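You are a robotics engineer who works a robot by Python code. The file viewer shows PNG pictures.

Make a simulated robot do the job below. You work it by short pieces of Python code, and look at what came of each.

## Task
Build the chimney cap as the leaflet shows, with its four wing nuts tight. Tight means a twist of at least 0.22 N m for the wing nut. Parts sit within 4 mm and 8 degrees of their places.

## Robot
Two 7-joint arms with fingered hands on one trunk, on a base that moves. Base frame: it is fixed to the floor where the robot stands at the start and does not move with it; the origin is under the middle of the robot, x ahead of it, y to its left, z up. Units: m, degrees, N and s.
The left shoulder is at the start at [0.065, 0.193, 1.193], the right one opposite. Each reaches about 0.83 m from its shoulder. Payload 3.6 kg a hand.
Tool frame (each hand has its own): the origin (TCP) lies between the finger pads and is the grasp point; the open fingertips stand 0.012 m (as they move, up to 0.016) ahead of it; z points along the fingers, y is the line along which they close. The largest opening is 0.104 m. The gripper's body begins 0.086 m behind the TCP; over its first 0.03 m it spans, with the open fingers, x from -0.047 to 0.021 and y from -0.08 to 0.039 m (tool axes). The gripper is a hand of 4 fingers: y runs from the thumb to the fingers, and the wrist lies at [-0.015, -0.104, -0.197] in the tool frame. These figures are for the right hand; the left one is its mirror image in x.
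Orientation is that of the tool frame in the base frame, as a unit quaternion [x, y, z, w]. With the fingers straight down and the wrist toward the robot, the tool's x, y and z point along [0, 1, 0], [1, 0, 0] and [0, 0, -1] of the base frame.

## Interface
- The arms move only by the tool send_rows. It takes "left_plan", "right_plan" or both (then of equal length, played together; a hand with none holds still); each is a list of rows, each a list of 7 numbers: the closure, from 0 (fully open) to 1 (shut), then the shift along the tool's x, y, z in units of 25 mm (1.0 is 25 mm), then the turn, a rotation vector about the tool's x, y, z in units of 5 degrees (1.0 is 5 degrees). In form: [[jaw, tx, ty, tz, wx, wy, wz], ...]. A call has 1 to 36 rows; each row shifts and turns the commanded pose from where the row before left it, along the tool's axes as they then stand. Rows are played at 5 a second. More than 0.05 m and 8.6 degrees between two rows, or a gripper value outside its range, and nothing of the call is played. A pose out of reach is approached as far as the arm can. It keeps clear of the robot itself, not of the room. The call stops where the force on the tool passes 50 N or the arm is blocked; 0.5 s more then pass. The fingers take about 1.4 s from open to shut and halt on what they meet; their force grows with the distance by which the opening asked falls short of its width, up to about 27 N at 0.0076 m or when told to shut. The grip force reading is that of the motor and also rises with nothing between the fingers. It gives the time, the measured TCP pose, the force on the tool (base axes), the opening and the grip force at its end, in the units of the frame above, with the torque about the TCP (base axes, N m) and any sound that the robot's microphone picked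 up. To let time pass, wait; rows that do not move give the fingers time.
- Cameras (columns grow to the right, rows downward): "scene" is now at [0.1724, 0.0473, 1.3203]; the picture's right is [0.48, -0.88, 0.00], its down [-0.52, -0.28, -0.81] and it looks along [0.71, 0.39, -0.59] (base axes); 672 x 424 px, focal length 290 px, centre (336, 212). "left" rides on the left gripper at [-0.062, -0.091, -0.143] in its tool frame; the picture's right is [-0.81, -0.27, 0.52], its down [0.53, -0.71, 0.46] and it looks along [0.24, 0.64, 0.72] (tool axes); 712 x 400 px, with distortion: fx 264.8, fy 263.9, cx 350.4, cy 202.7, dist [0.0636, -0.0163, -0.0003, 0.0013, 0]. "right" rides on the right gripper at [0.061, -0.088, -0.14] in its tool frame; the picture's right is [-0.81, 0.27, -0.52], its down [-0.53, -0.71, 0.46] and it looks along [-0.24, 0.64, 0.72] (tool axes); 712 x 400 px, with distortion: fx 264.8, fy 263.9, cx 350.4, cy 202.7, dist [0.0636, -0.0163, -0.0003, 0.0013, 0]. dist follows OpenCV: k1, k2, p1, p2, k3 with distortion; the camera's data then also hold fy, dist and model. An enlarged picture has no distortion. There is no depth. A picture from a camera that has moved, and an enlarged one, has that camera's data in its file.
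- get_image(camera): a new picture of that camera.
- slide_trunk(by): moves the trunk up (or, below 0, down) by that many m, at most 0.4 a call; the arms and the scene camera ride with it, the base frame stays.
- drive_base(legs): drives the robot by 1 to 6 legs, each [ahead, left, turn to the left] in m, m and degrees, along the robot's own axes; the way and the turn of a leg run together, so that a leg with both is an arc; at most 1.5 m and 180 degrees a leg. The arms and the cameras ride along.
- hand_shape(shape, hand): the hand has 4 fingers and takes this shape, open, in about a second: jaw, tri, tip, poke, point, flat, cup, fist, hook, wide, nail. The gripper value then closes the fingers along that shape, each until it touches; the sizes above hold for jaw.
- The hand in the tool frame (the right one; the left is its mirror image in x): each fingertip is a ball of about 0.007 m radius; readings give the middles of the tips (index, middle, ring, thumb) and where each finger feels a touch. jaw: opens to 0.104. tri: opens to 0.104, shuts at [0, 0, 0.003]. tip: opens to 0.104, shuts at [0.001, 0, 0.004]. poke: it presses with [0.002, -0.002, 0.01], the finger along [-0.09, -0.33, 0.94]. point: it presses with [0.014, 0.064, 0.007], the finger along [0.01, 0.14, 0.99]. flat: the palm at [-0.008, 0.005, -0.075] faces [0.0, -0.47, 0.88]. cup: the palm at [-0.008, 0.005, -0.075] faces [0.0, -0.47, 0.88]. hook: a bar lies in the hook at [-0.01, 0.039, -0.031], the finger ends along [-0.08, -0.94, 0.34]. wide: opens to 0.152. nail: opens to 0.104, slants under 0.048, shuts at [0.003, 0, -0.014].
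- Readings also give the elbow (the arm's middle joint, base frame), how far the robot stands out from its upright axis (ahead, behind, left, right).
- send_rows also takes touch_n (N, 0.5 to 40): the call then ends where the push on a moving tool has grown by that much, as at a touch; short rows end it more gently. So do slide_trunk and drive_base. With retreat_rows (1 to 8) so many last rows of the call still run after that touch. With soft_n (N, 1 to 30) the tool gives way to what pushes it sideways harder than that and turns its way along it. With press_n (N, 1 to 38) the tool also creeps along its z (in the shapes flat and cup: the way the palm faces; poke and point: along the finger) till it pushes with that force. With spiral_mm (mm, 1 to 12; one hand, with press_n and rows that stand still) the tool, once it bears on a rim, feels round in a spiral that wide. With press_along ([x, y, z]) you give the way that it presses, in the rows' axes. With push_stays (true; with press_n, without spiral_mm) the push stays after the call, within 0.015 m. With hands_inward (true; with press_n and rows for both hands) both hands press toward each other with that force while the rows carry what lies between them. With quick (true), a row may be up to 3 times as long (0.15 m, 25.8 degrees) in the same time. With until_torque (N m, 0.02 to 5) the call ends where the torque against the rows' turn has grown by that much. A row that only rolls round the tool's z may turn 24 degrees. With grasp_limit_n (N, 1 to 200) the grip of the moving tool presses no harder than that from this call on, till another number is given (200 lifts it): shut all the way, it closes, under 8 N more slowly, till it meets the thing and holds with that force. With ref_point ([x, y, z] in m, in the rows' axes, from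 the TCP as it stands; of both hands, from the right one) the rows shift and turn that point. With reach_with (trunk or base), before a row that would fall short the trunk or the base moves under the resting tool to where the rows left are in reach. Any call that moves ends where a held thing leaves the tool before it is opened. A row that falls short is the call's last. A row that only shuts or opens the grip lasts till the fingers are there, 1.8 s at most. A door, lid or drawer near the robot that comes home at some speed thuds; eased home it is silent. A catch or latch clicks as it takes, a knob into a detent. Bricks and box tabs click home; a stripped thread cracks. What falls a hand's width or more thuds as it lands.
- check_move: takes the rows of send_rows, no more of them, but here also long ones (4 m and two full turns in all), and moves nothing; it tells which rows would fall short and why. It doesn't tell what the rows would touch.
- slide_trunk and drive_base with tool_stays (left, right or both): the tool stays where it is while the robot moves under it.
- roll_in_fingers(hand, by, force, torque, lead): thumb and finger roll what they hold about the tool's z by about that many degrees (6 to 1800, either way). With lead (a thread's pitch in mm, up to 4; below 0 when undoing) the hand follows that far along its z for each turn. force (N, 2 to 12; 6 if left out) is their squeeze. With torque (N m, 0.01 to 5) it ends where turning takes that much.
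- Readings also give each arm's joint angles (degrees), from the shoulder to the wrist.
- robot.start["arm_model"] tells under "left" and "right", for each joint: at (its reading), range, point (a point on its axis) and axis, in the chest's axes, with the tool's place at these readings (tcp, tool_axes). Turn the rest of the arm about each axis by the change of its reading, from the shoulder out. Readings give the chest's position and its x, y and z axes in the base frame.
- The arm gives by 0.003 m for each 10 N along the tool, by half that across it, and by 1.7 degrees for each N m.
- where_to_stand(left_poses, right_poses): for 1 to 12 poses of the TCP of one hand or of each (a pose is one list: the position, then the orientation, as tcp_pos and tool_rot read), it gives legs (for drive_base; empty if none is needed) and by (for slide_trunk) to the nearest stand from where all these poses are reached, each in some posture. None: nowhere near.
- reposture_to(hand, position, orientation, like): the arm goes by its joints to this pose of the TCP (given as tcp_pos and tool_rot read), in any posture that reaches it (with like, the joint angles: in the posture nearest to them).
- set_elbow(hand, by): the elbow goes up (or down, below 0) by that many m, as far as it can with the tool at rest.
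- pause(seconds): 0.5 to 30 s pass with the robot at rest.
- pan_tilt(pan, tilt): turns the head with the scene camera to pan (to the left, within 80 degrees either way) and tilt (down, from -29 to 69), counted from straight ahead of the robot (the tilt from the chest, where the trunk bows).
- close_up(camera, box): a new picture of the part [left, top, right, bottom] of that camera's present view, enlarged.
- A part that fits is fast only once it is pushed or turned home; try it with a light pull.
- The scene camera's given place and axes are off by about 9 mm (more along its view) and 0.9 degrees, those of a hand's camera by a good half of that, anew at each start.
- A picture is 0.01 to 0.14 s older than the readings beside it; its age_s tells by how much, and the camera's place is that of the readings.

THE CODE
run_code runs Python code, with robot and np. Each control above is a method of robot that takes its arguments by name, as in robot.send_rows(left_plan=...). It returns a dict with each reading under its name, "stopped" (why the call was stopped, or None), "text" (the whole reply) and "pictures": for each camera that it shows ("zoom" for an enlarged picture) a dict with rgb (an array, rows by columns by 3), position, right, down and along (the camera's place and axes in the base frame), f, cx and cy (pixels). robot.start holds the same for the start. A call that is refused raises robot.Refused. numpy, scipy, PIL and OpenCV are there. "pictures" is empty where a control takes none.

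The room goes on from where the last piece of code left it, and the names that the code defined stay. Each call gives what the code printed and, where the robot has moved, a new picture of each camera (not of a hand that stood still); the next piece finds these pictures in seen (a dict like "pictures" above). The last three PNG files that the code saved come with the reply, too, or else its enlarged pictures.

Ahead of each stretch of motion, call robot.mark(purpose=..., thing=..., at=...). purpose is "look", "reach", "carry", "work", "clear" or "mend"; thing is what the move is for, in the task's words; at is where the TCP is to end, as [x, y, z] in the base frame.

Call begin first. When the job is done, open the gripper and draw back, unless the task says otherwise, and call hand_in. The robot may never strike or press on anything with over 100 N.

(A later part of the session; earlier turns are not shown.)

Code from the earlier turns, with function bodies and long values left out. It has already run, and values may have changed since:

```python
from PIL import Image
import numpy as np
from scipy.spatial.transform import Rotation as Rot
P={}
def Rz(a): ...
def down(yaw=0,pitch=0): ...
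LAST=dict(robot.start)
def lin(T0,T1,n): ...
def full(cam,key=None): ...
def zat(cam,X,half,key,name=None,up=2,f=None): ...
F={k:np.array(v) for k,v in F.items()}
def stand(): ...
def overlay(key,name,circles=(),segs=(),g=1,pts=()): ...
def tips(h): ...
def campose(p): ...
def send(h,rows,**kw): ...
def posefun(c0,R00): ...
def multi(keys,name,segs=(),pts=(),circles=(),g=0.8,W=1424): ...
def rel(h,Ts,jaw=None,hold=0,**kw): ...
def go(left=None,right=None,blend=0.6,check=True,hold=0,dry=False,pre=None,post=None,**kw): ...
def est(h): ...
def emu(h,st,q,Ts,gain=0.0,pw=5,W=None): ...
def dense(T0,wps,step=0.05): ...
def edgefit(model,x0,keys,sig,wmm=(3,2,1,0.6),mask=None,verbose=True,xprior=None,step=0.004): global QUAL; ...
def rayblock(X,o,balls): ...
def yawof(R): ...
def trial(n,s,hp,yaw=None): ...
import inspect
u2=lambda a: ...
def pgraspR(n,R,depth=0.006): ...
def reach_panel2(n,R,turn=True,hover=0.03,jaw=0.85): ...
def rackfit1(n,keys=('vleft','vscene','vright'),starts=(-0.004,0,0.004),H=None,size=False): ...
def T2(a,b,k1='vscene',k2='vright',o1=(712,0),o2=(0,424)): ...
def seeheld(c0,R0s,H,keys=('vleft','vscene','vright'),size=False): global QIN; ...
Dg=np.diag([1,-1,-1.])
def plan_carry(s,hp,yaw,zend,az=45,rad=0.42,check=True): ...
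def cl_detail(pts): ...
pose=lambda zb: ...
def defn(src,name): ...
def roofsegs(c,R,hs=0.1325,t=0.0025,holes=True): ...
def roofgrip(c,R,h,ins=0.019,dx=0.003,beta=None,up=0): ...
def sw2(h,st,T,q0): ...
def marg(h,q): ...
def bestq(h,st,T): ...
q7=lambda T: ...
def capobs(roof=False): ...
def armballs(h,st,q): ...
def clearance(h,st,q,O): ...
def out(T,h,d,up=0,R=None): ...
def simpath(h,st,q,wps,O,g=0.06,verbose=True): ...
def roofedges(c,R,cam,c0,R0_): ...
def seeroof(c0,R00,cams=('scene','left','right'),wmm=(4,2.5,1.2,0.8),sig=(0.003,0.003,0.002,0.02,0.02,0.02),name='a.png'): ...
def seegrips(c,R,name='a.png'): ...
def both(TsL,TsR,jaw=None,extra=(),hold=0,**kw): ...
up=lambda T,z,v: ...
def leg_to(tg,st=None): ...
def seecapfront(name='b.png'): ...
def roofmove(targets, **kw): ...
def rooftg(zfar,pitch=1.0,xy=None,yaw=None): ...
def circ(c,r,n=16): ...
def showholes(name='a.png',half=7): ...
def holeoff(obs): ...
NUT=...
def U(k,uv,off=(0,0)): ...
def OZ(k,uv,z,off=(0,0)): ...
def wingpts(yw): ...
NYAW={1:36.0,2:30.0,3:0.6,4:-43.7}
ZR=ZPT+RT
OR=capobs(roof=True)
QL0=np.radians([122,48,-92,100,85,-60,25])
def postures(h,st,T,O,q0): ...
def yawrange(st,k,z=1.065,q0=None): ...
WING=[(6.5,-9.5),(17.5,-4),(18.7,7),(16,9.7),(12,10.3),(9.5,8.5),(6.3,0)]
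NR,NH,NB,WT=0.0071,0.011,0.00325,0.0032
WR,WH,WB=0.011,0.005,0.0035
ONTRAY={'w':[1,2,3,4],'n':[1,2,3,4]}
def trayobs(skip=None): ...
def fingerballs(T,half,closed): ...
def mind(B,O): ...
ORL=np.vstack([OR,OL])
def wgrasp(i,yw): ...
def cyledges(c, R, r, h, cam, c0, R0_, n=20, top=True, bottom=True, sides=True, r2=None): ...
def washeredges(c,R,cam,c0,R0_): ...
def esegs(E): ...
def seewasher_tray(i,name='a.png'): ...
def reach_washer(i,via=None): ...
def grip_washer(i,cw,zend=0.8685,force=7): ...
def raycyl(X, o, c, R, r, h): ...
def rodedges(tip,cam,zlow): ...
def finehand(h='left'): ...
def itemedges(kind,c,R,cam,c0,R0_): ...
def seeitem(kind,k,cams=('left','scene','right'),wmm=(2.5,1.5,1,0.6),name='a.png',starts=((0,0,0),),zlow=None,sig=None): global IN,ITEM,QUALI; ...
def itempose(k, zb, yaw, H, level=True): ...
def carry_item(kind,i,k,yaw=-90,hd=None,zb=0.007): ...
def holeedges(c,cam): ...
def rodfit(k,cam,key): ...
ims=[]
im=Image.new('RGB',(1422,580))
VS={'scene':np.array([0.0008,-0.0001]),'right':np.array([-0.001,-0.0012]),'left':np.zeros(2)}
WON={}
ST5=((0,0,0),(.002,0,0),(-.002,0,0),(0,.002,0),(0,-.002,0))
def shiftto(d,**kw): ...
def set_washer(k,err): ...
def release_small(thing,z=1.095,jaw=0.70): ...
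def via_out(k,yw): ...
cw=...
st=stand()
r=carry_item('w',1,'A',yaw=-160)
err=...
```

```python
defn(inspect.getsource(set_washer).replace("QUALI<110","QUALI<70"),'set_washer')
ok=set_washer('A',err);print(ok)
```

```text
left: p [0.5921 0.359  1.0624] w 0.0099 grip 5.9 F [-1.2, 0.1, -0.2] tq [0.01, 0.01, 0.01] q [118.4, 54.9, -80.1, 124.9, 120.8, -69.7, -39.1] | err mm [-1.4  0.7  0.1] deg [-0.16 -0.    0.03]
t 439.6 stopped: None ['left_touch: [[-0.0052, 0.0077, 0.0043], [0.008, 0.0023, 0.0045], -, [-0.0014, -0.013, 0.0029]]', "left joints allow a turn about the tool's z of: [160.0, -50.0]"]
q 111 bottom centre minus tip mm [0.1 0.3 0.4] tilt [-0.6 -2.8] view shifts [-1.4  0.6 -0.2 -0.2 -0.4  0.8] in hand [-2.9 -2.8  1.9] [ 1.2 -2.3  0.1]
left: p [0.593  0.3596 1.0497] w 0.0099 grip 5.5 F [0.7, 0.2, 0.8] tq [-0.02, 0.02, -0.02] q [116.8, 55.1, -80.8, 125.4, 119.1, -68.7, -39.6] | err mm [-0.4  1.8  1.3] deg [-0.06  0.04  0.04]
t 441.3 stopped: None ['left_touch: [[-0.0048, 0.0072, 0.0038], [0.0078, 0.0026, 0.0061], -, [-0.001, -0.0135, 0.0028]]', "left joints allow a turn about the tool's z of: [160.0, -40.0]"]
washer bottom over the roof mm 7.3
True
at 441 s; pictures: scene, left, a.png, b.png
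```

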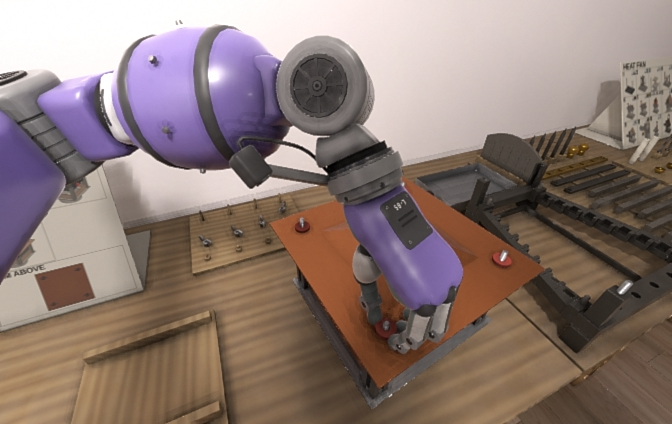

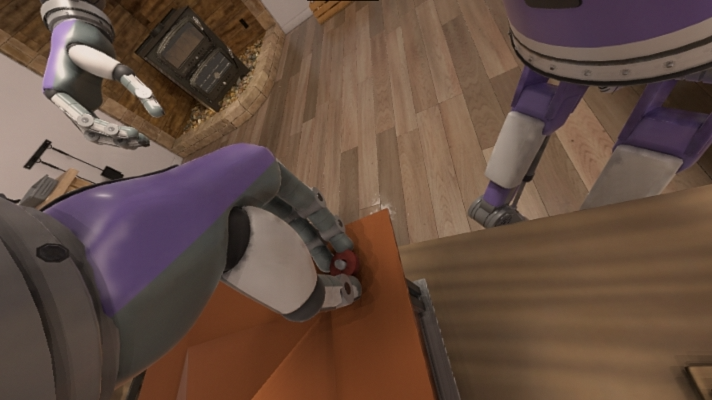

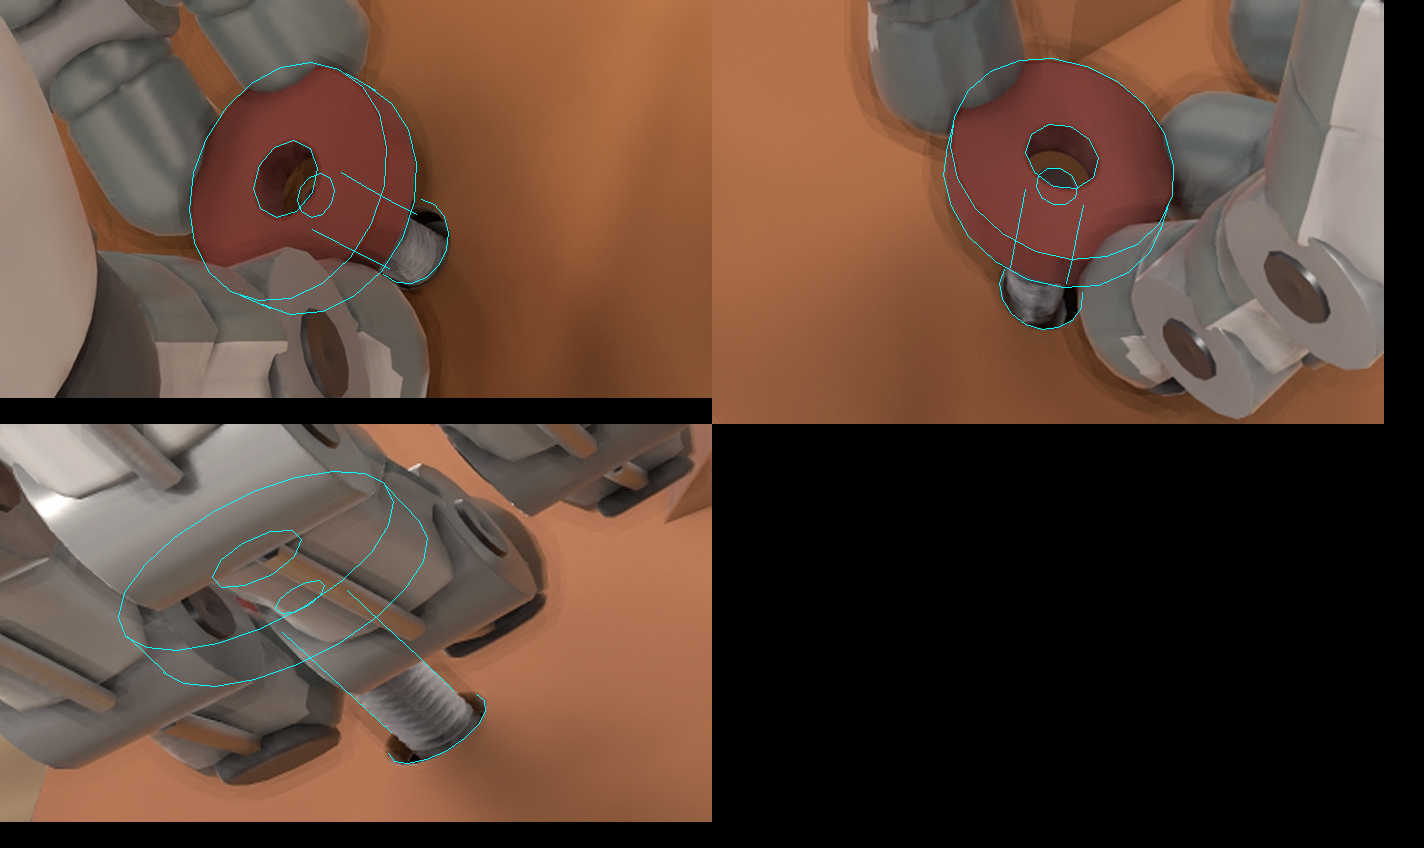

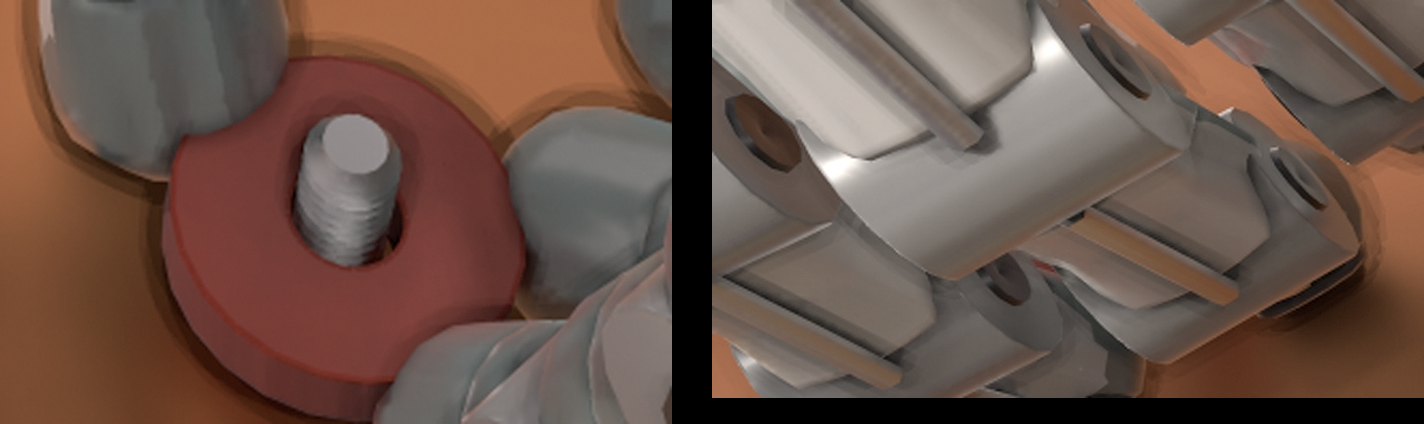

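```python
from matplotlib.path import Path as MPath
WING=[(6.8,-9.2),(17.6,-3.6),(18.7,6.5),(17.0,9.3),(13.0,10.3),(9.6,8.6),(6.4,0)]
def inpoly(x,z,m=0.4):
    W=np.array(WING);e=np.roll(W,-1,0)-W;n=np.c_[e[:,1],-e[:,0]]/np.linalg.norm(e,axis=1)[:,None]
    return np.all((np.array([abs(x)*1000,z*1000])-W)[:,0]*n[:,0]+(np.array([abs(x)*1000,z*1000])-W)[:,1]*n[:,1]<-m)
def nutself(Y,o):
    d=o-Y
    if abs(d[1])>1e-6:
        for y in (-WT/2,0,WT/2):
            t=(y-Y[1])/d[1]
            if t*np.linalg.norm(d)>0.0015 and t<1 and inpoly(Y[0]+t*d[0],Y[2]+t*d[2],-0.3): return True
    return raycyl(Y+d/np.linalg.norm(d)*0.001,o,np.zeros(3),np.eye(3),NR-0.0005,NH) if np.hypot(Y[0],Y[1])>NR+0.0006 else False
def nutedges(c,R,cam,c0,R0_):
    E=cyledges(c,R,NR,NH,cam,c0,R0_,n=14)+cyledges(c,R,NB,0,cam,c0,R0_,n=8,bottom=False,sides=False);v=R0_.T@(cam-c0);W=np.array(WING)/1000
    for s in (-1,1):
        for i in range(len(W)-1):
            a,b=W[i],W[i+1];e=b-a;n=np.array([e[1]*s,0,-e[0]]);n/=np.linalg.norm(n);vv=v/np.linalg.norm(v)
            for f in (-1,1):
                if f*vv[1]>0.1 or n@vv>0.1: E.append((c+R@[s*a[0],f*WT/2,a[1]],c+R@[s*b[0],f*WT/2,b[1]],c+R@[s*0.012,0,0],0))
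    return E
def seatedges(k,sh,cam):
    c=np.r_[F[k+'tip'][:2],ZR+WH]+WOFF.get(k,0)+sh;return cyledges(c,np.eye(3),WR,WH,cam,c,np.eye(3),n=16,top=True)
WOFF={}
def fitnut_free(c0,R00,keys,sig,balls=None,starts=((0,0,0),),wmm=(2.5,1.5,1,0.6)):
    pf=posefun(c0,R00);model=lambda x,cam,xs:nutedges(*pf(x),cam,*pf(xs));cur_=[c0,R00];best=None
    def mask(X,p,o): return (balls is not None and rayblock(X,o,balls)) or nutself(cur_[1].T@(X-cur_[0]),cur_[1].T@(o-cur_[0]))
    for s0 in starts:
        x=np.zeros(6);x[:len(s0)]=s0
        for ws in (wmm[:2],wmm[2:]):
            cur_[:]=pf(x);x=edgefit(model,x,keys,np.array(sig),ws,mask,False,xprior=np.zeros(6),step=0.0015)
        if best is None or QUAL>best[0]: best=(QUAL,x)
    return best[0],best[1],pf(best[1])
def shownut(keys,c,R,name,**kw):
    ims=[overlay({**P[q],'up':1},None,kw.get('circles',()),esegs(nutedges(c,R,campose(P[q])[0],c,R)),0.8,()) for q in keys];im=Image.new('RGB',(1424,424*((len(ims)+1)//2)))
    for i,a_ in enumerate(ims): im.paste(a_,((i%2)*712,(i//2)*424))
    im.save(name)
ims=[]
for key,i in (('k3',1),('k4',1),('nl3',3),('nl4',4)):
    q,x,(c,R)=fitnut_free(NUT[i],Rz(NYAW[i]),[key],[0.003,0.003,0.001,1e-4,1e-4,0.1],starts=ST5);print(key,round(q),(x[:3]*1000).round(1),np.degrees(x[5]).round(1))
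    ims.append(overlay({**P[key],'up':1},None,(),esegs(nutedges(c,R,campose(P[key])[0],c,R)),0.8,()))
im=Image.new('RGB',(1424,848))
for i,a_ in enumerate(ims): im.paste(a_,((i%2)*712,(i//2)*424))
im.save('a.png')
def ngrasp(i,yw,c=None): R=down(yw);return np.r_[((NUT[i] if c is None else c)-R@[0.001,-0.0005,0])[:2],0.8708],R
NGY={1:-54,2:-60,3:-89,4:-116}
for i in NGY: print(i,round(mind(fingerballs(ngrasp(i,NGY[i]),0.021,(0.011,0.009,0.007)),trayobs(('n',i)))*1000),postures('left',stand(),ngrasp(i,NGY[i]),ORL,QL0))
```

```text
Traceback (most recent call last):
  File "code163", line 1, in <module>
    from matplotlib.path import Path as MPath
ModuleNotFoundError: No module named 'matplotlib'
at 441 s; pictures: none, as the robot has not moved
```

```python
WING=[(6.8,-9.2),(17.6,-3.6),(18.7,6.5),(17.0,9.3),(13.0,10.3),(9.6,8.6),(6.4,0)]
def inpoly(x,z,m=0.4):
    W=np.array(WING);e=np.roll(W,-1,0)-W;n=np.c_[e[:,1],-e[:,0]]/np.linalg.norm(e,axis=1)[:,None]
    return np.all(((np.array([abs(x)*1000,z*1000])-W)*n).sum(1)<-m)
def nutself(Y,o):
    d=o-Y
    if abs(d[1])>1e-6:
        for y in (-WT/2,0,WT/2):
            t=(y-Y[1])/d[1]
            if t*np.linalg.norm(d)>0.0015 and t<1 and inpoly(Y[0]+t*d[0],Y[2]+t*d[2],-0.3): return True
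    return raycyl(Y+d/np.linalg.norm(d)*0.001,o,np.zeros(3),np.eye(3),NR-0.0005,NH) if np.hypot(Y[0],Y[1])>NR+0.0006 else False
def nutedges(c,R,cam,c0,R0_):
    E=cyledges(c,R,NR,NH,cam,c0,R0_,n=14)+cyledges(c,R,NB,0,cam,c0,R0_,n=8,bottom=False,sides=False);v=R0_.T@(cam-c0);W=np.array(WING)/1000
    for s in (-1,1):
        for i in range(len(W)-1):
            a,b=W[i],W[i+1];e=b-a;n=np.array([e[1]*s,0,-e[0]]);n/=np.linalg.norm(n);vv=v/np.linalg.norm(v)
            for f in (-1,1):
                if f*vv[1]>0.1 or n@vv>0.1: E.append((c+R@[s*a[0],f*WT/2,a[1]],c+R@[s*b[0],f*WT/2,b[1]],c+R@[s*0.012,0,0],0))
    return E
def seatedges(k,sh,cam):
    c=np.r_[F[k+'tip'][:2],ZR+WH]+WOFF.get(k,0)+sh;return cyledges(c,np.eye(3),WR,WH,cam,c,np.eye(3),n=16,top=True)
WOFF={}
def fitnut_free(c0,R00,keys,sig,balls=None,starts=((0,0,0),),wmm=(2.5,1.5,1,0.6)):
    pf=posefun(c0,R00);model=lambda x,cam,xs:nutedges(*pf(x),cam,*pf(xs));cur_=[c0,R00];best=None
    def mask(X,p,o): return (balls is not None and rayblock(X,o,balls)) or nutself(cur_[1].T@(X-cur_[0]),cur_[1].T@(o-cur_[0]))
    for s0 in starts:
        x=np.zeros(6);x[:len(s0)]=s0
        for ws in (wmm[:2],wmm[2:]):
            cur_[:]=pf(x);x=edgefit(model,x,keys,np.array(sig),ws,mask,False,xprior=np.zeros(6),step=0.0015)
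        if best is None or QUAL>best[0]: best=(QUAL,x)
    return best[0],best[1],pf(best[1])
def grid(ims,name):
    im=Image.new('RGB',(1424,424*((len(ims)+1)//2)))
    for i,a_ in enumerate(ims): im.paste(a_,((i%2)*712,(i//2)*424))
    im.save(name)
def shownut(keys,c,R,name,**kw): grid([overlay({**P[q],'up':1},None,kw.get('circles',()),esegs(nutedges(c,R,campose(P[q])[0],c,R)),0.8,()) for q in keys],name)
ims=[]
for key,i in (('k3',1),('k4',1),('nl3',3),('nl4',4)):
    q,x,(c,R)=fitnut_free(NUT[i],Rz(NYAW[i]),[key],[0.003,0.003,0.001,1e-4,1e-4,0.1],starts=ST5);print(key,round(q),(x[:3]*1000).round(1),np.degrees(x[5]).round(1))
    ims.append(overlay({**P[key],'up':1},None,(),esegs(nutedges(c,R,campose(P[key])[0],c,R)),0.8,()))
grid(ims,'a.png')
def ngrasp(i,yw,c=None): R=down(yw);return np.r_[((NUT[i] if c is None else c)-R@[0.001,-0.0005,0])[:2],0.8708],R
NGY={1:-54,2:-60,3:-89,4:-116};ONTRAY['w']=[]
for i in NGY: print(i,round(mind(fingerballs(ngrasp(i,NGY[i]),0.021,(0.011,0.009,0.007)),trayobs(('n',i)))*1000),postures('left',stand(),ngrasp(i,NGY[i]),ORL,QL0))
```

```text
k3 80 [-1.5 -1.4  0.2] -1.6
k4 68 [-2.   0.2  0.3] 0.1
nl3 72 [-2.7 -0.   6.3] 0.6
nl4 91 [-1.6  0.8  5.6] 0.2
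1 16 (54, np.float64(0.042), [58, 93, -58, 90, 98, -28, -8])
2 12 (26, np.float64(0.071), [48, 30, 32, 83, 37, -89, -37])
3 6 (28, np.float64(0.07), [65, 39, 10, 56, 56, -87, -62])
4 9 (19, np.float64(0.111), [100, 43, -82, 21, 127, -78, -94])
at 441 s; pictures: a.png
```

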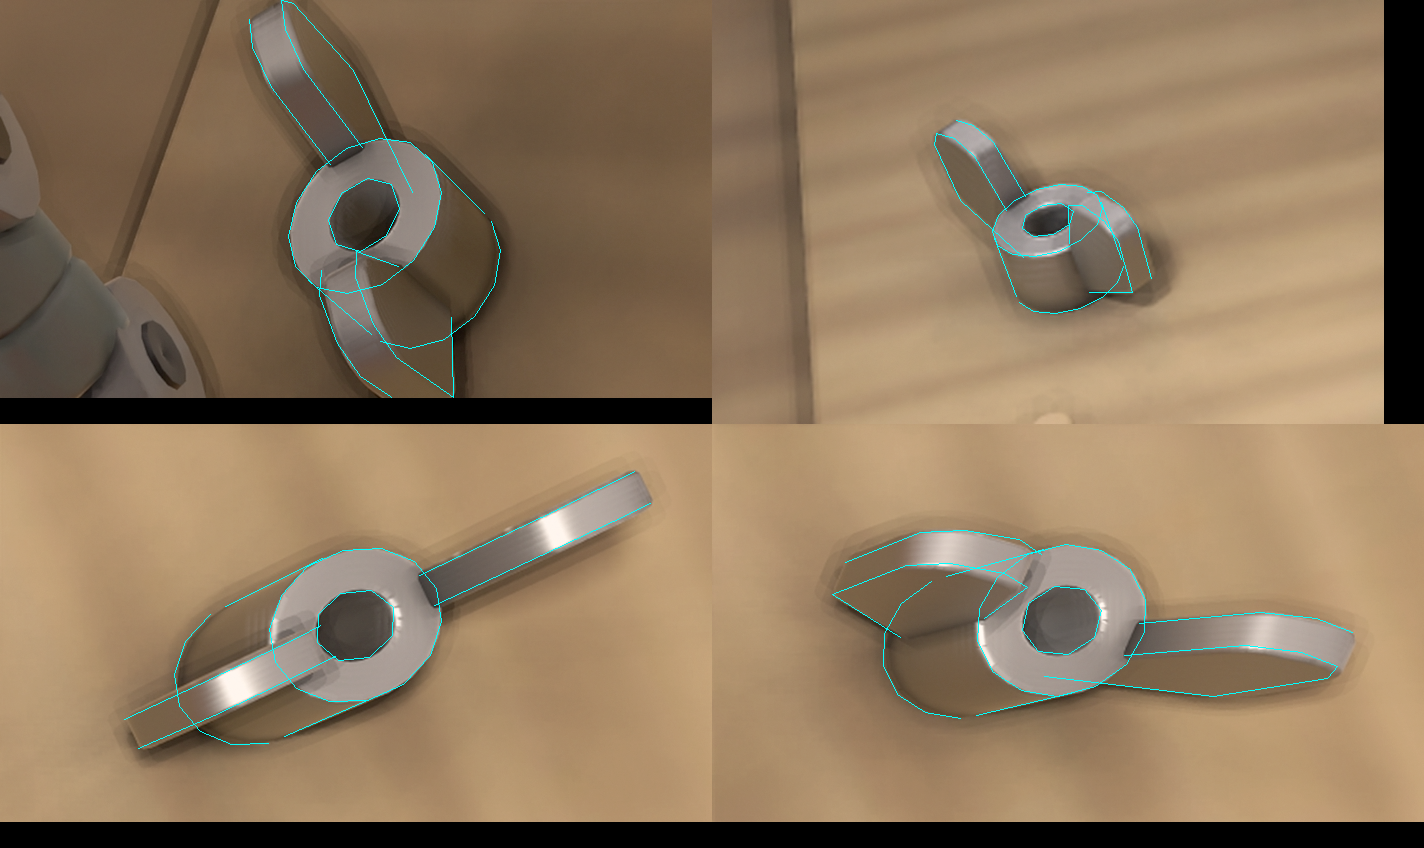

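```python
def seenut_tray(i,name='a.png'):
    zat('left',NUT[i],48,'vleft');zat('scene',NUT[i]+[0,0,0.008],20,'vscene')
    q,x,(c,R)=fitnut_free(NUT[i],Rz(NYAW[i]),['vleft'],[0.004,0.004,0.0007,1e-4,1e-4,0.1],finehand(),starts=((0,0,0),(.003,0,0),(-.003,0,0),(0,.003,0),(0,-.003,0)),wmm=(3,2,1,0.6))
    print('nut',i,'q',round(q),'off mm',(x[:3]*1000).round(1),'yaw off',np.degrees(x[5]).round(1));shownut(['vleft','vscene'],c,R,name,circles=[(t,0.007) for t in tips('left')]);return c,NYAW[i]+np.degrees(x[5])
def reach_nut(i,via=None):
    G=ngrasp(i,NGY[i]);robot.mark(purpose='reach',thing='wing nut',at=G[0].tolist())
    w=(via or [])+[(G[0]+[-0.01,0,0.16],G[1],0.9,0.70),(G[0]+[0,0,0.065],G[1],0.7),(G[0]+[0,0,0.026],G[1],0.4)]
    q=np.radians(LAST['left_joint angles']);o=emu('left',stand(),q,dense(est('left'),[x[:2] for x in w]+[G]),0.06)
    cl=min(clearance('left',stand(),x[0],ORL)[0] for x in o[1:]);print('emu margin',round(min(marg('left',x[0]) for x in o)),'clear',round(cl,3))
    if cl<0.015: return None
    r=go(left=w)
    if r and not r['stopped']: return seenut_tray(i)
r=release_small('washer',z=1.082,jaw=0.68);WON['A']=True
cn=reach_nut(1,[(np.array([0.72,0.43,1.11]),down(-125),0.95),(np.array([0.91,0.51,1.085]),down(-80),0.95)])
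for j,k in enumerate('ABCD'): zat('right',F[k+'tip']-[0,0,0.011],20 if k in 'AB' else 13,'k%d'%(j+1))
multi(['k1','k2','k3','k4'],'b.png')
```

```text
left: p [0.5913 0.3589 1.0815] w 0.031 grip 0.0 F [-0.6, 0.0, -0.2] tq [-0.01, 0.0, -0.01] q [119.6, 54.5, -77.7, 124.2, 122.8, -71.9, -38.0] | err mm [-1.3  0.4 -0.5] deg [-0.04  0.06  0.03]
t 443.6 stopped: None ["left joints allow a turn about the tool's z of: [160.0, -50.0]"]
emu margin 18 clear 0.042
left: p [1.0104 0.5471 0.8958] w 0.03 grip 0.0 F [1.1, -0.9, -0.4] tq [0.03, 0.01, 0.01] q [95.6, 93.4, -90.1, 91.5, 95.0, -33.2, -6.3] | err mm [-1.6 -1.9 -1. ] deg [-0.14  0.44 -0.11]
t 448.4 stopped: None ["left joints allow a turn about the tool's z of: [90.0, 0.0]"]
nut 1 q 66 off mm [-1.8  0.3  1.6] yaw off -0.4
at 448 s; pictures: scene, left, a.png, b.png
```

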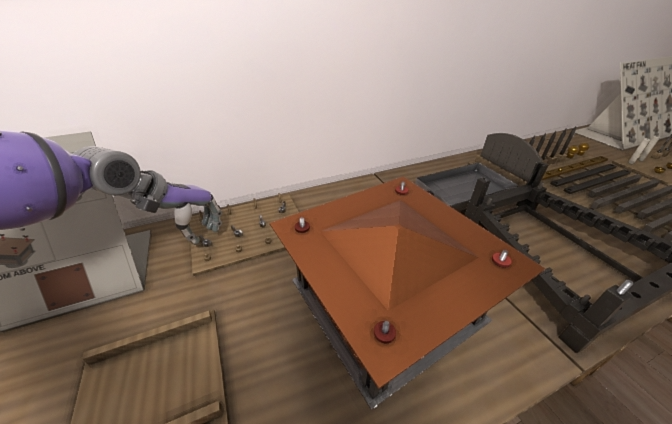

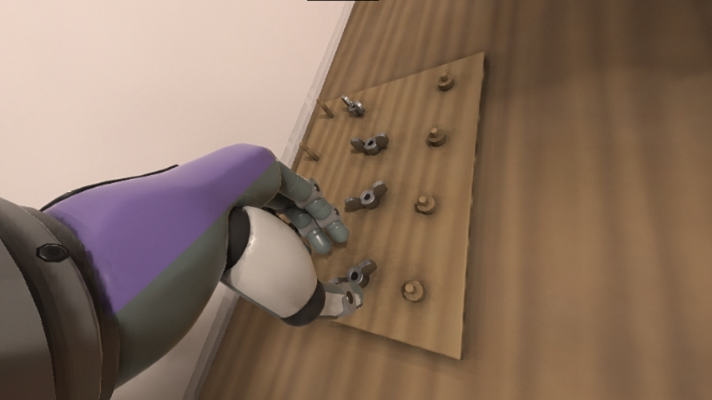

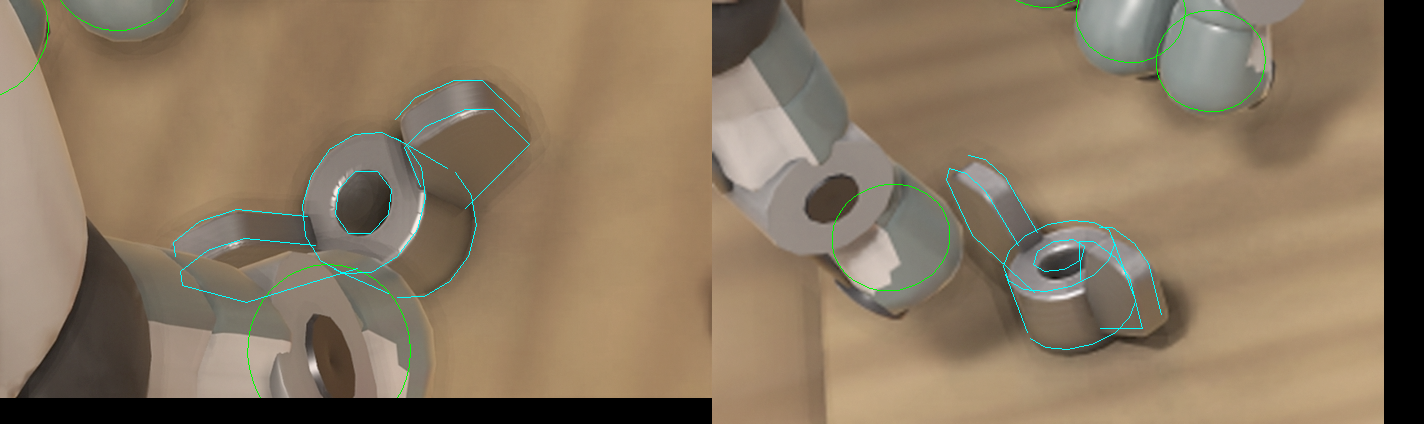

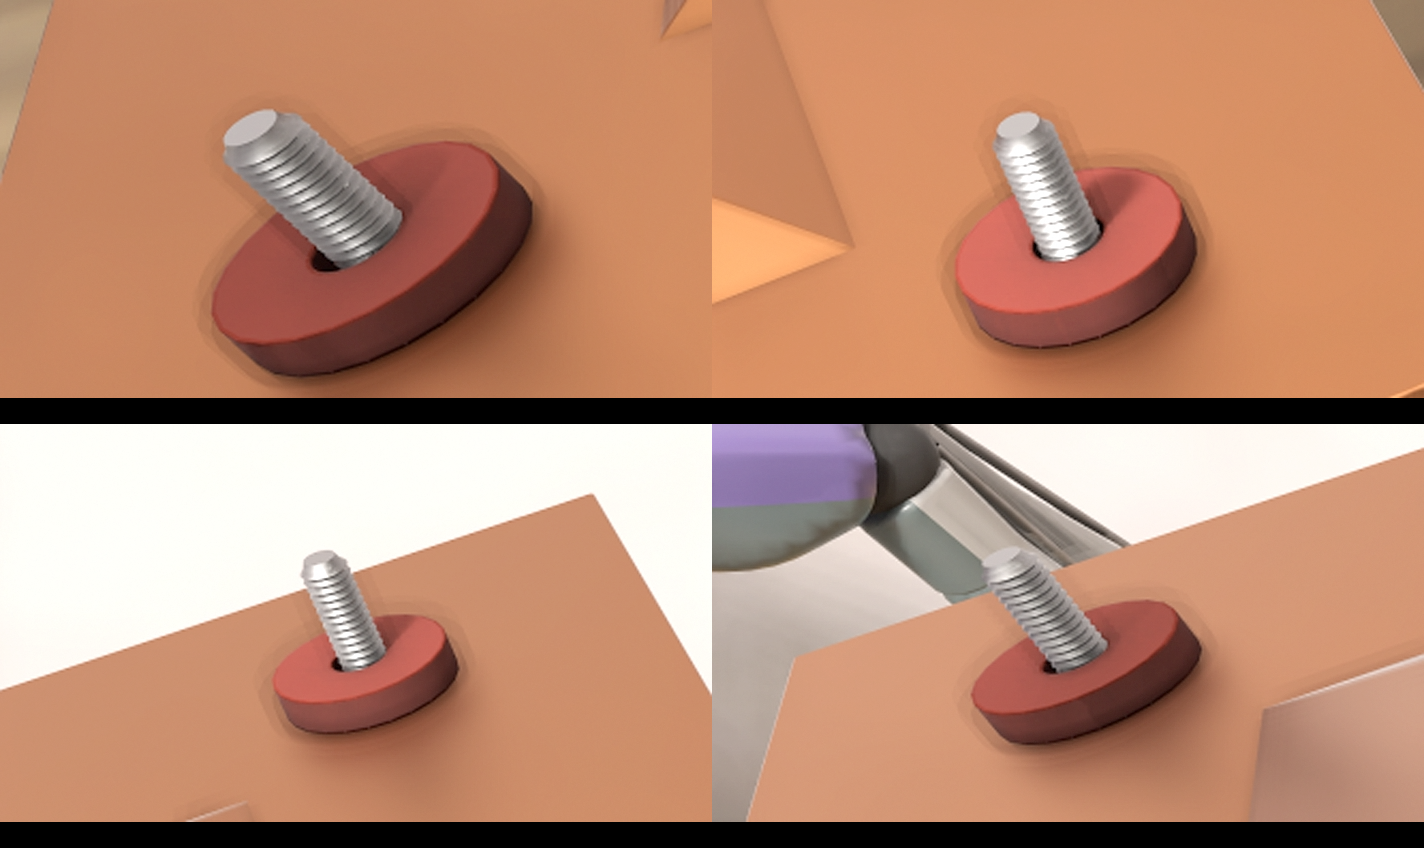

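```python
def seatfit(k):
    tip=F[k+'tip'];keys=[]
    for cam in ('scene','right'):
        f=full(cam);o,Rc=campose(f);zat(cam,tip-[0,0,0.011],max(12,1.6*0.016*f['f']/((tip-o)@Rc[:,2])),'r'+k+cam,f=f);keys.append('r'+k+cam)
    cp=[campose(P[q])[0] for q in keys]
    def model(x,cam,xs):
        i=int(np.argmin([np.linalg.norm(cam-q) for q in cp]));v=cam-tip;n=np.array([-v[1],v[0],0]);n/=np.linalg.norm(n);up=np.cross(v,n);up/=np.linalg.norm(up)
        sh=n*(x[3+2*i]+VS[('scene','right')[i]][0])+up*(x[4+2*i]+VS[('scene','right')[i]][1]);c=np.r_[tip[:2],ZR+WH]+x[:3]+sh
        return rodedges(tip+sh,cam,ZR+WH+0.002)+cyledges(c,np.eye(3),WR,WH,cam,c,np.eye(3),n=16)
    x=edgefit(model,np.zeros(7),keys,np.array([0.001]*7),(2,1.2,0.8,0.5),None,False,step=0.0015)
    print(k,'q',round(QUAL),'washer off',(x[:3]*1000).round(2),'shifts',(x[3:]*1000).round(1));return x
VSK={}
for k in 'ABCD':
    x=seatfit(k);WOFF[k]=x[:3];VSK[k]={'scene':VS['scene']+x[3:5],'right':VS['right']+x[5:7]}
def grip_nut(i,cn,zend=0.8700,force=10):
    c,yw=cn;o=campose(P['vleft'])[0];c=o+(c-o)*(0.8700-o[2])/(c[2]-o[2]);R=down(NGY[i]);g=ngrasp(i,NGY[i],c)[0];T=est('left')
    Ts=[(np.r_[g[:2],z],R) for z in (T[0][2]-0.004,0.887,0.8825,0.878,0.874,0.8715,zend)]
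    r=rel('left',Ts,touch_n=2)
    return send('left',[[1.0,0,0,0,0,0,0]]*2,grasp_limit_n=force)
r=grip_nut(1,cn)
zat('left',est('left')[0],50,'k1');zat('scene',est('left')[0],16,'k2');multi(['k1','k2'],'a.png');print(LAST['left_fingertips'])
```

```text
A q 150 washer off [-0.55  0.46  0.15] shifts [-0.4 -0.1 -0.4  0.6]
B q 144 washer off [-0.15  0.05  0.16] shifts [ 0.1 -0.  -0.3 -0. ]
C q 147 washer off [-0.57  0.45  0.2 ] shifts [ 0.3 -0.1  0.1 -0.3]
D q 142 washer off [-0.25  0.43  0.16] shifts [-0.  -0.1 -0.   0.1]
left: p [1.0109 0.5491 0.8704] w 0.03 grip 0.0 F [-0.5, 0.4, -0.3] tq [0.01, 0.0, -0.01] q [93.0, 92.2, -92.0, 90.2, 95.7, -28.3, -7.2] | err mm [-0.1 -0.   0.4] deg [-0.22 -0.07 -0.11]
t 450.5 stopped: stopped in row 7 (left hand): the force on the tool changed by as much as was asked; the commanded pose now lies on the row's line, as far along as the tool got ['left_touch: [-, -, -, [-0.0041, -0.027, 0.012]]', "left joints allow a turn about the tool's z of: [0.0, 0.0]", "stopped in row 7 (left hand): the force on the tool changed by as much as was asked; the commanded pose now lies on the row's line, as far along as the tool got"]
left: p [1.0109 0.5491 0.8705] w 0.004 grip 10.6 F [0.4, -0.3, 0.5] tq [-0.05, 0.0, 0.02] q [93.0, 92.2, -92.0, 90.2, 95.7, -28.2, -7.2] | err mm [-0.1 -0.   0.5] deg [-0.22 -0.07 -0.11]
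t 452.2 stopped: None ['left_mean force: [-0.11, 0.15, 0.63]', 'left_touch: [[-0.0038, 0.0053, 0.0045], [0.008, 0.0053, 0.0046], [0.0219, 0.0021, -0.0009], [0.001, -0.0063, 0.0036]]', 'right_mean force: [-0.15, -0.08, 0.07]', "left joints allow a turn about the tool's z of: [0.0, 0.0]"]
[[-0.0066, 0.0061, 0.0042], [0.0124, 0.0088, 0.0041], [0.0287, 0.0044, 0.001], [-0.0017, -0.0108, 0.0035]]
at 452 s; pictures: scene, left, a.png
```

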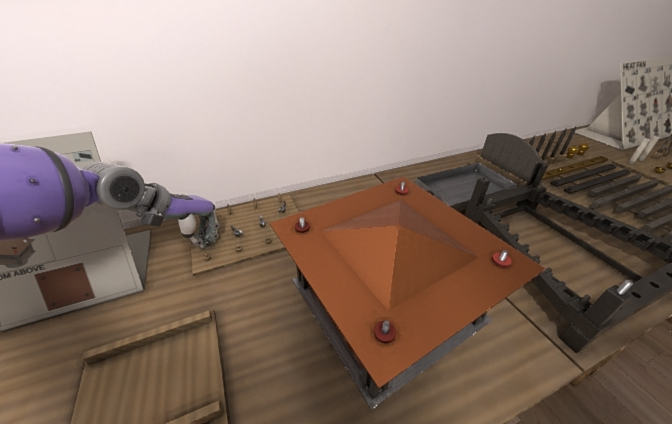

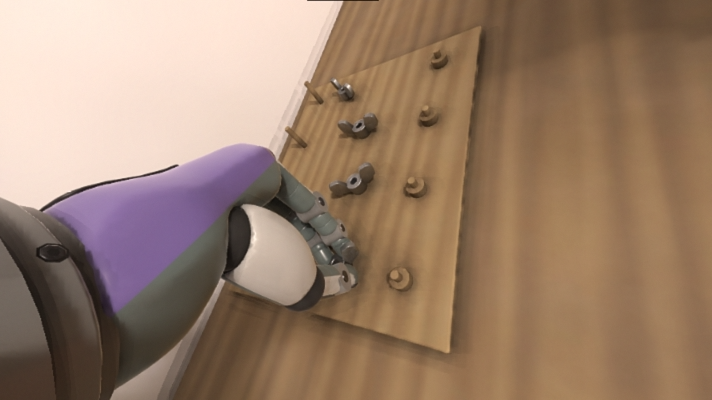

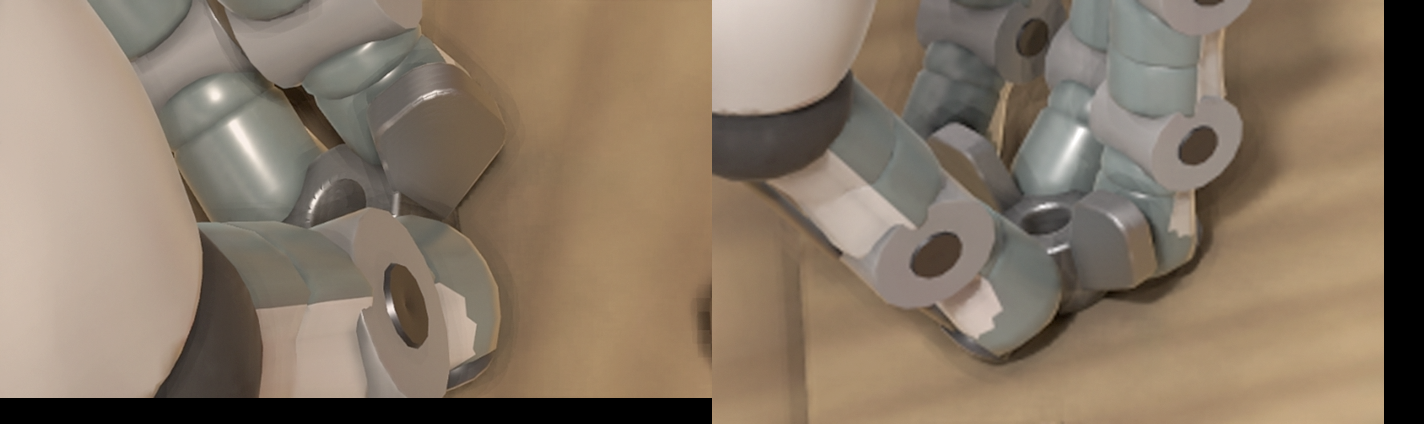

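```python
VS0=dict(VS)
def usek(k):
    global VS
    VS={**VS0,**VSK[k]}
IN=(np.array([0.003,-0.001,0.0008]),Dg.copy())
r=carry_item('n',1,'B',yaw=-105)
if r:
    usek('B');err=seeitem('n','B',starts=ST5+((0,0,0,0,0,0.17),(0,0,0,0,0,-0.17)))
```

```text
emu margin 28 clear 0.051
left: p [0.6205 0.1723 1.0694] w 0.0031 grip 10.4 F [0.7, 0.5, -0.5] tq [-0.01, 0.01, 0.02] q [115.1, 32.5, -75.1, 104.8, 80.2, -69.3, 21.0] | err mm [ 1.1 -1.1 -3.9] deg [0.01 0.11 0.05]
t 457.3 stopped: None ['left_touch: [[-0.004, 0.0039, 0.0037], [0.0082, 0.0061, 0.0042], [0.0221, 0.0024, -0.0013], [0.0007, -0.0054, 0.0025]]', "left joints allow a turn about the tool's z of: [110.0, -180.0]"]
q 158 bottom centre minus tip mm [-0.1 -0.6  3.7] tilt [-0.8 -2.8] view shifts [-0.1 -0.7 -0.1  0.1  0.1 -0.3] in hand [ 2.3 -0.8  0.5] [ 2.9  0.2 -4.6]
at 457 s; pictures: scene, left, a.png
```

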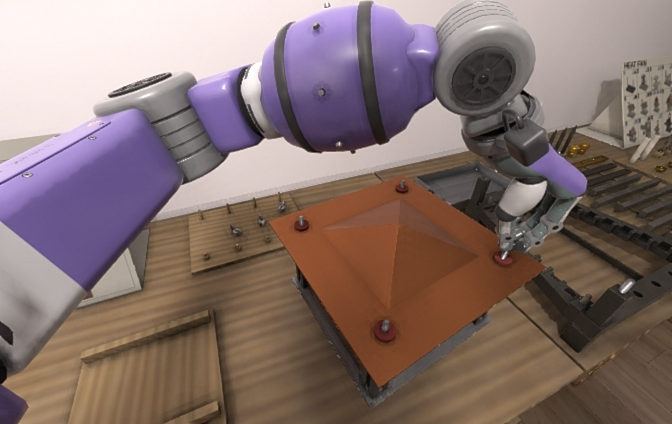

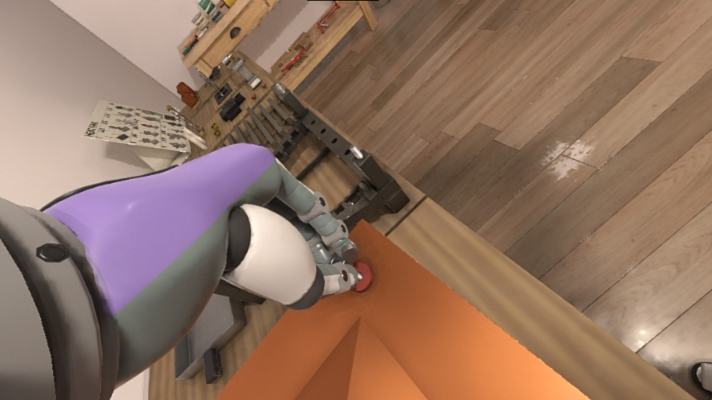

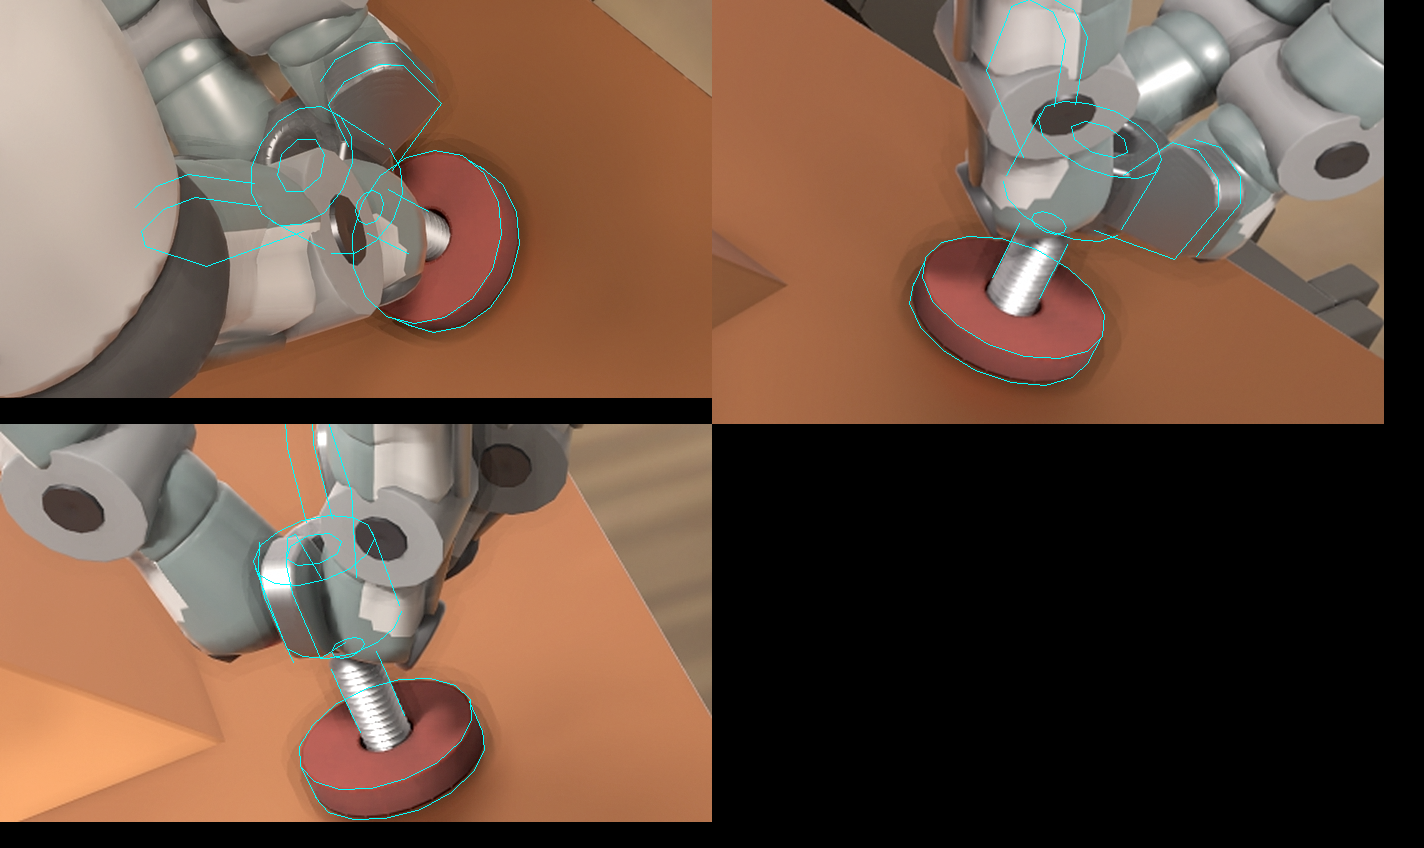

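```python
def nutgoal(k,zb,dyaw=0):
    T=est('left');y=yawof(T[1]);return itempose(k,zb,y+dyaw,NH)
r=rel('left',lin(est('left'),nutgoal('B',0.0015),2),hold=1)
err=seeitem('n','B',starts=((0,0,0),(.001,.001,0),(-.001,-.001,0),(.001,-.001,0),(-.001,.001,0)))
```

```text
left: p [0.6189 0.1729 1.0687] w 0.0031 grip 10.2 F [-0.6, 0.5, -0.7] tq [0.01, -0.03, -0.01] q [113.7, 34.4, -74.6, 107.4, 78.0, -66.7, 21.9] | err mm [-1.2 -0.5  1.2] deg [-0.06 -0.14  0.04]
t 458.0 stopped: None ['left_touch: [[-0.0044, 0.004, 0.0039], [0.008, 0.0057, 0.004], [0.0225, 0.0026, -0.0011], [0.0012, -0.006, 0.0024]]', "left joints allow a turn about the tool's z of: [160.0, -180.0]"]
q 154 bottom centre minus tip mm [-0.5 -1.2  0.9] tilt [-0.9  1.1] view shifts [ 0.   0.6 -0.2  0.2 -0.  -0.1] in hand [ 2.  -1.   1.3] [ 2.   1.1 -2.7]
at 458 s; pictures: scene, a.png
```

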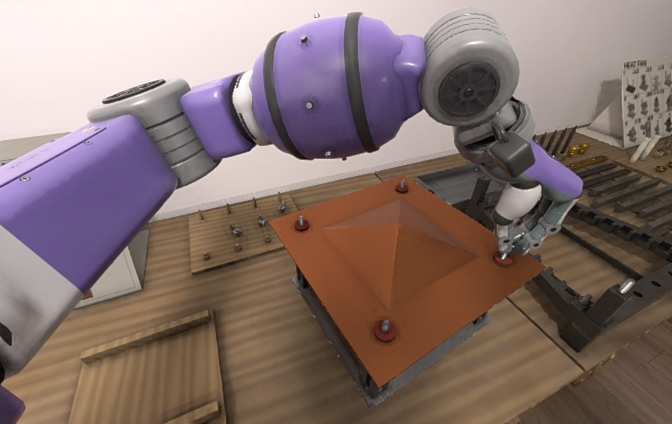

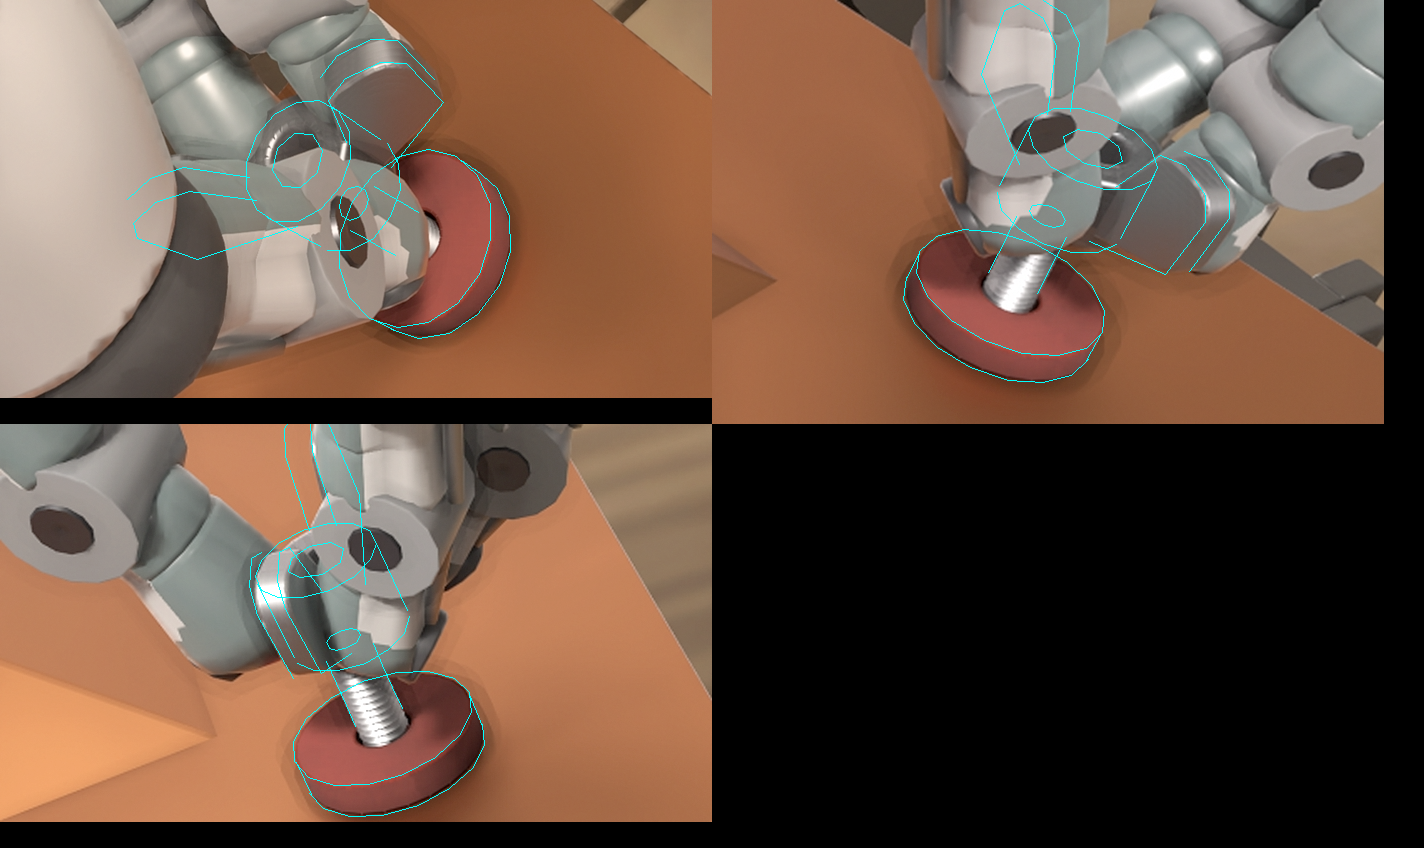

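```python
IN=(np.array([0.0023,-0.0008,0.0008]),Rot.from_rotvec(np.radians([2.9,0.2,-5.0])).as_matrix()@Dg)
err=seeitem('n','B',wmm=(1.5,1,0.7,0.5),starts=[(a,b,c,0,0,y) for a,b,c in ((0,0,0),(0,.001,0),(0,-.001,0),(0,0,-.001)) for y in (0,0.04)])
```

```text
q 149 bottom centre minus tip mm [-0.9 -1.5  0.9] tilt [-0.1  2.4] view shifts [-0.   0.7 -0.2  0.2 -0.   0.1] in hand [ 1.8 -0.8  1.3] [ 0.6  0.6 -2.9]
at 458 s; pictures: a.png
```

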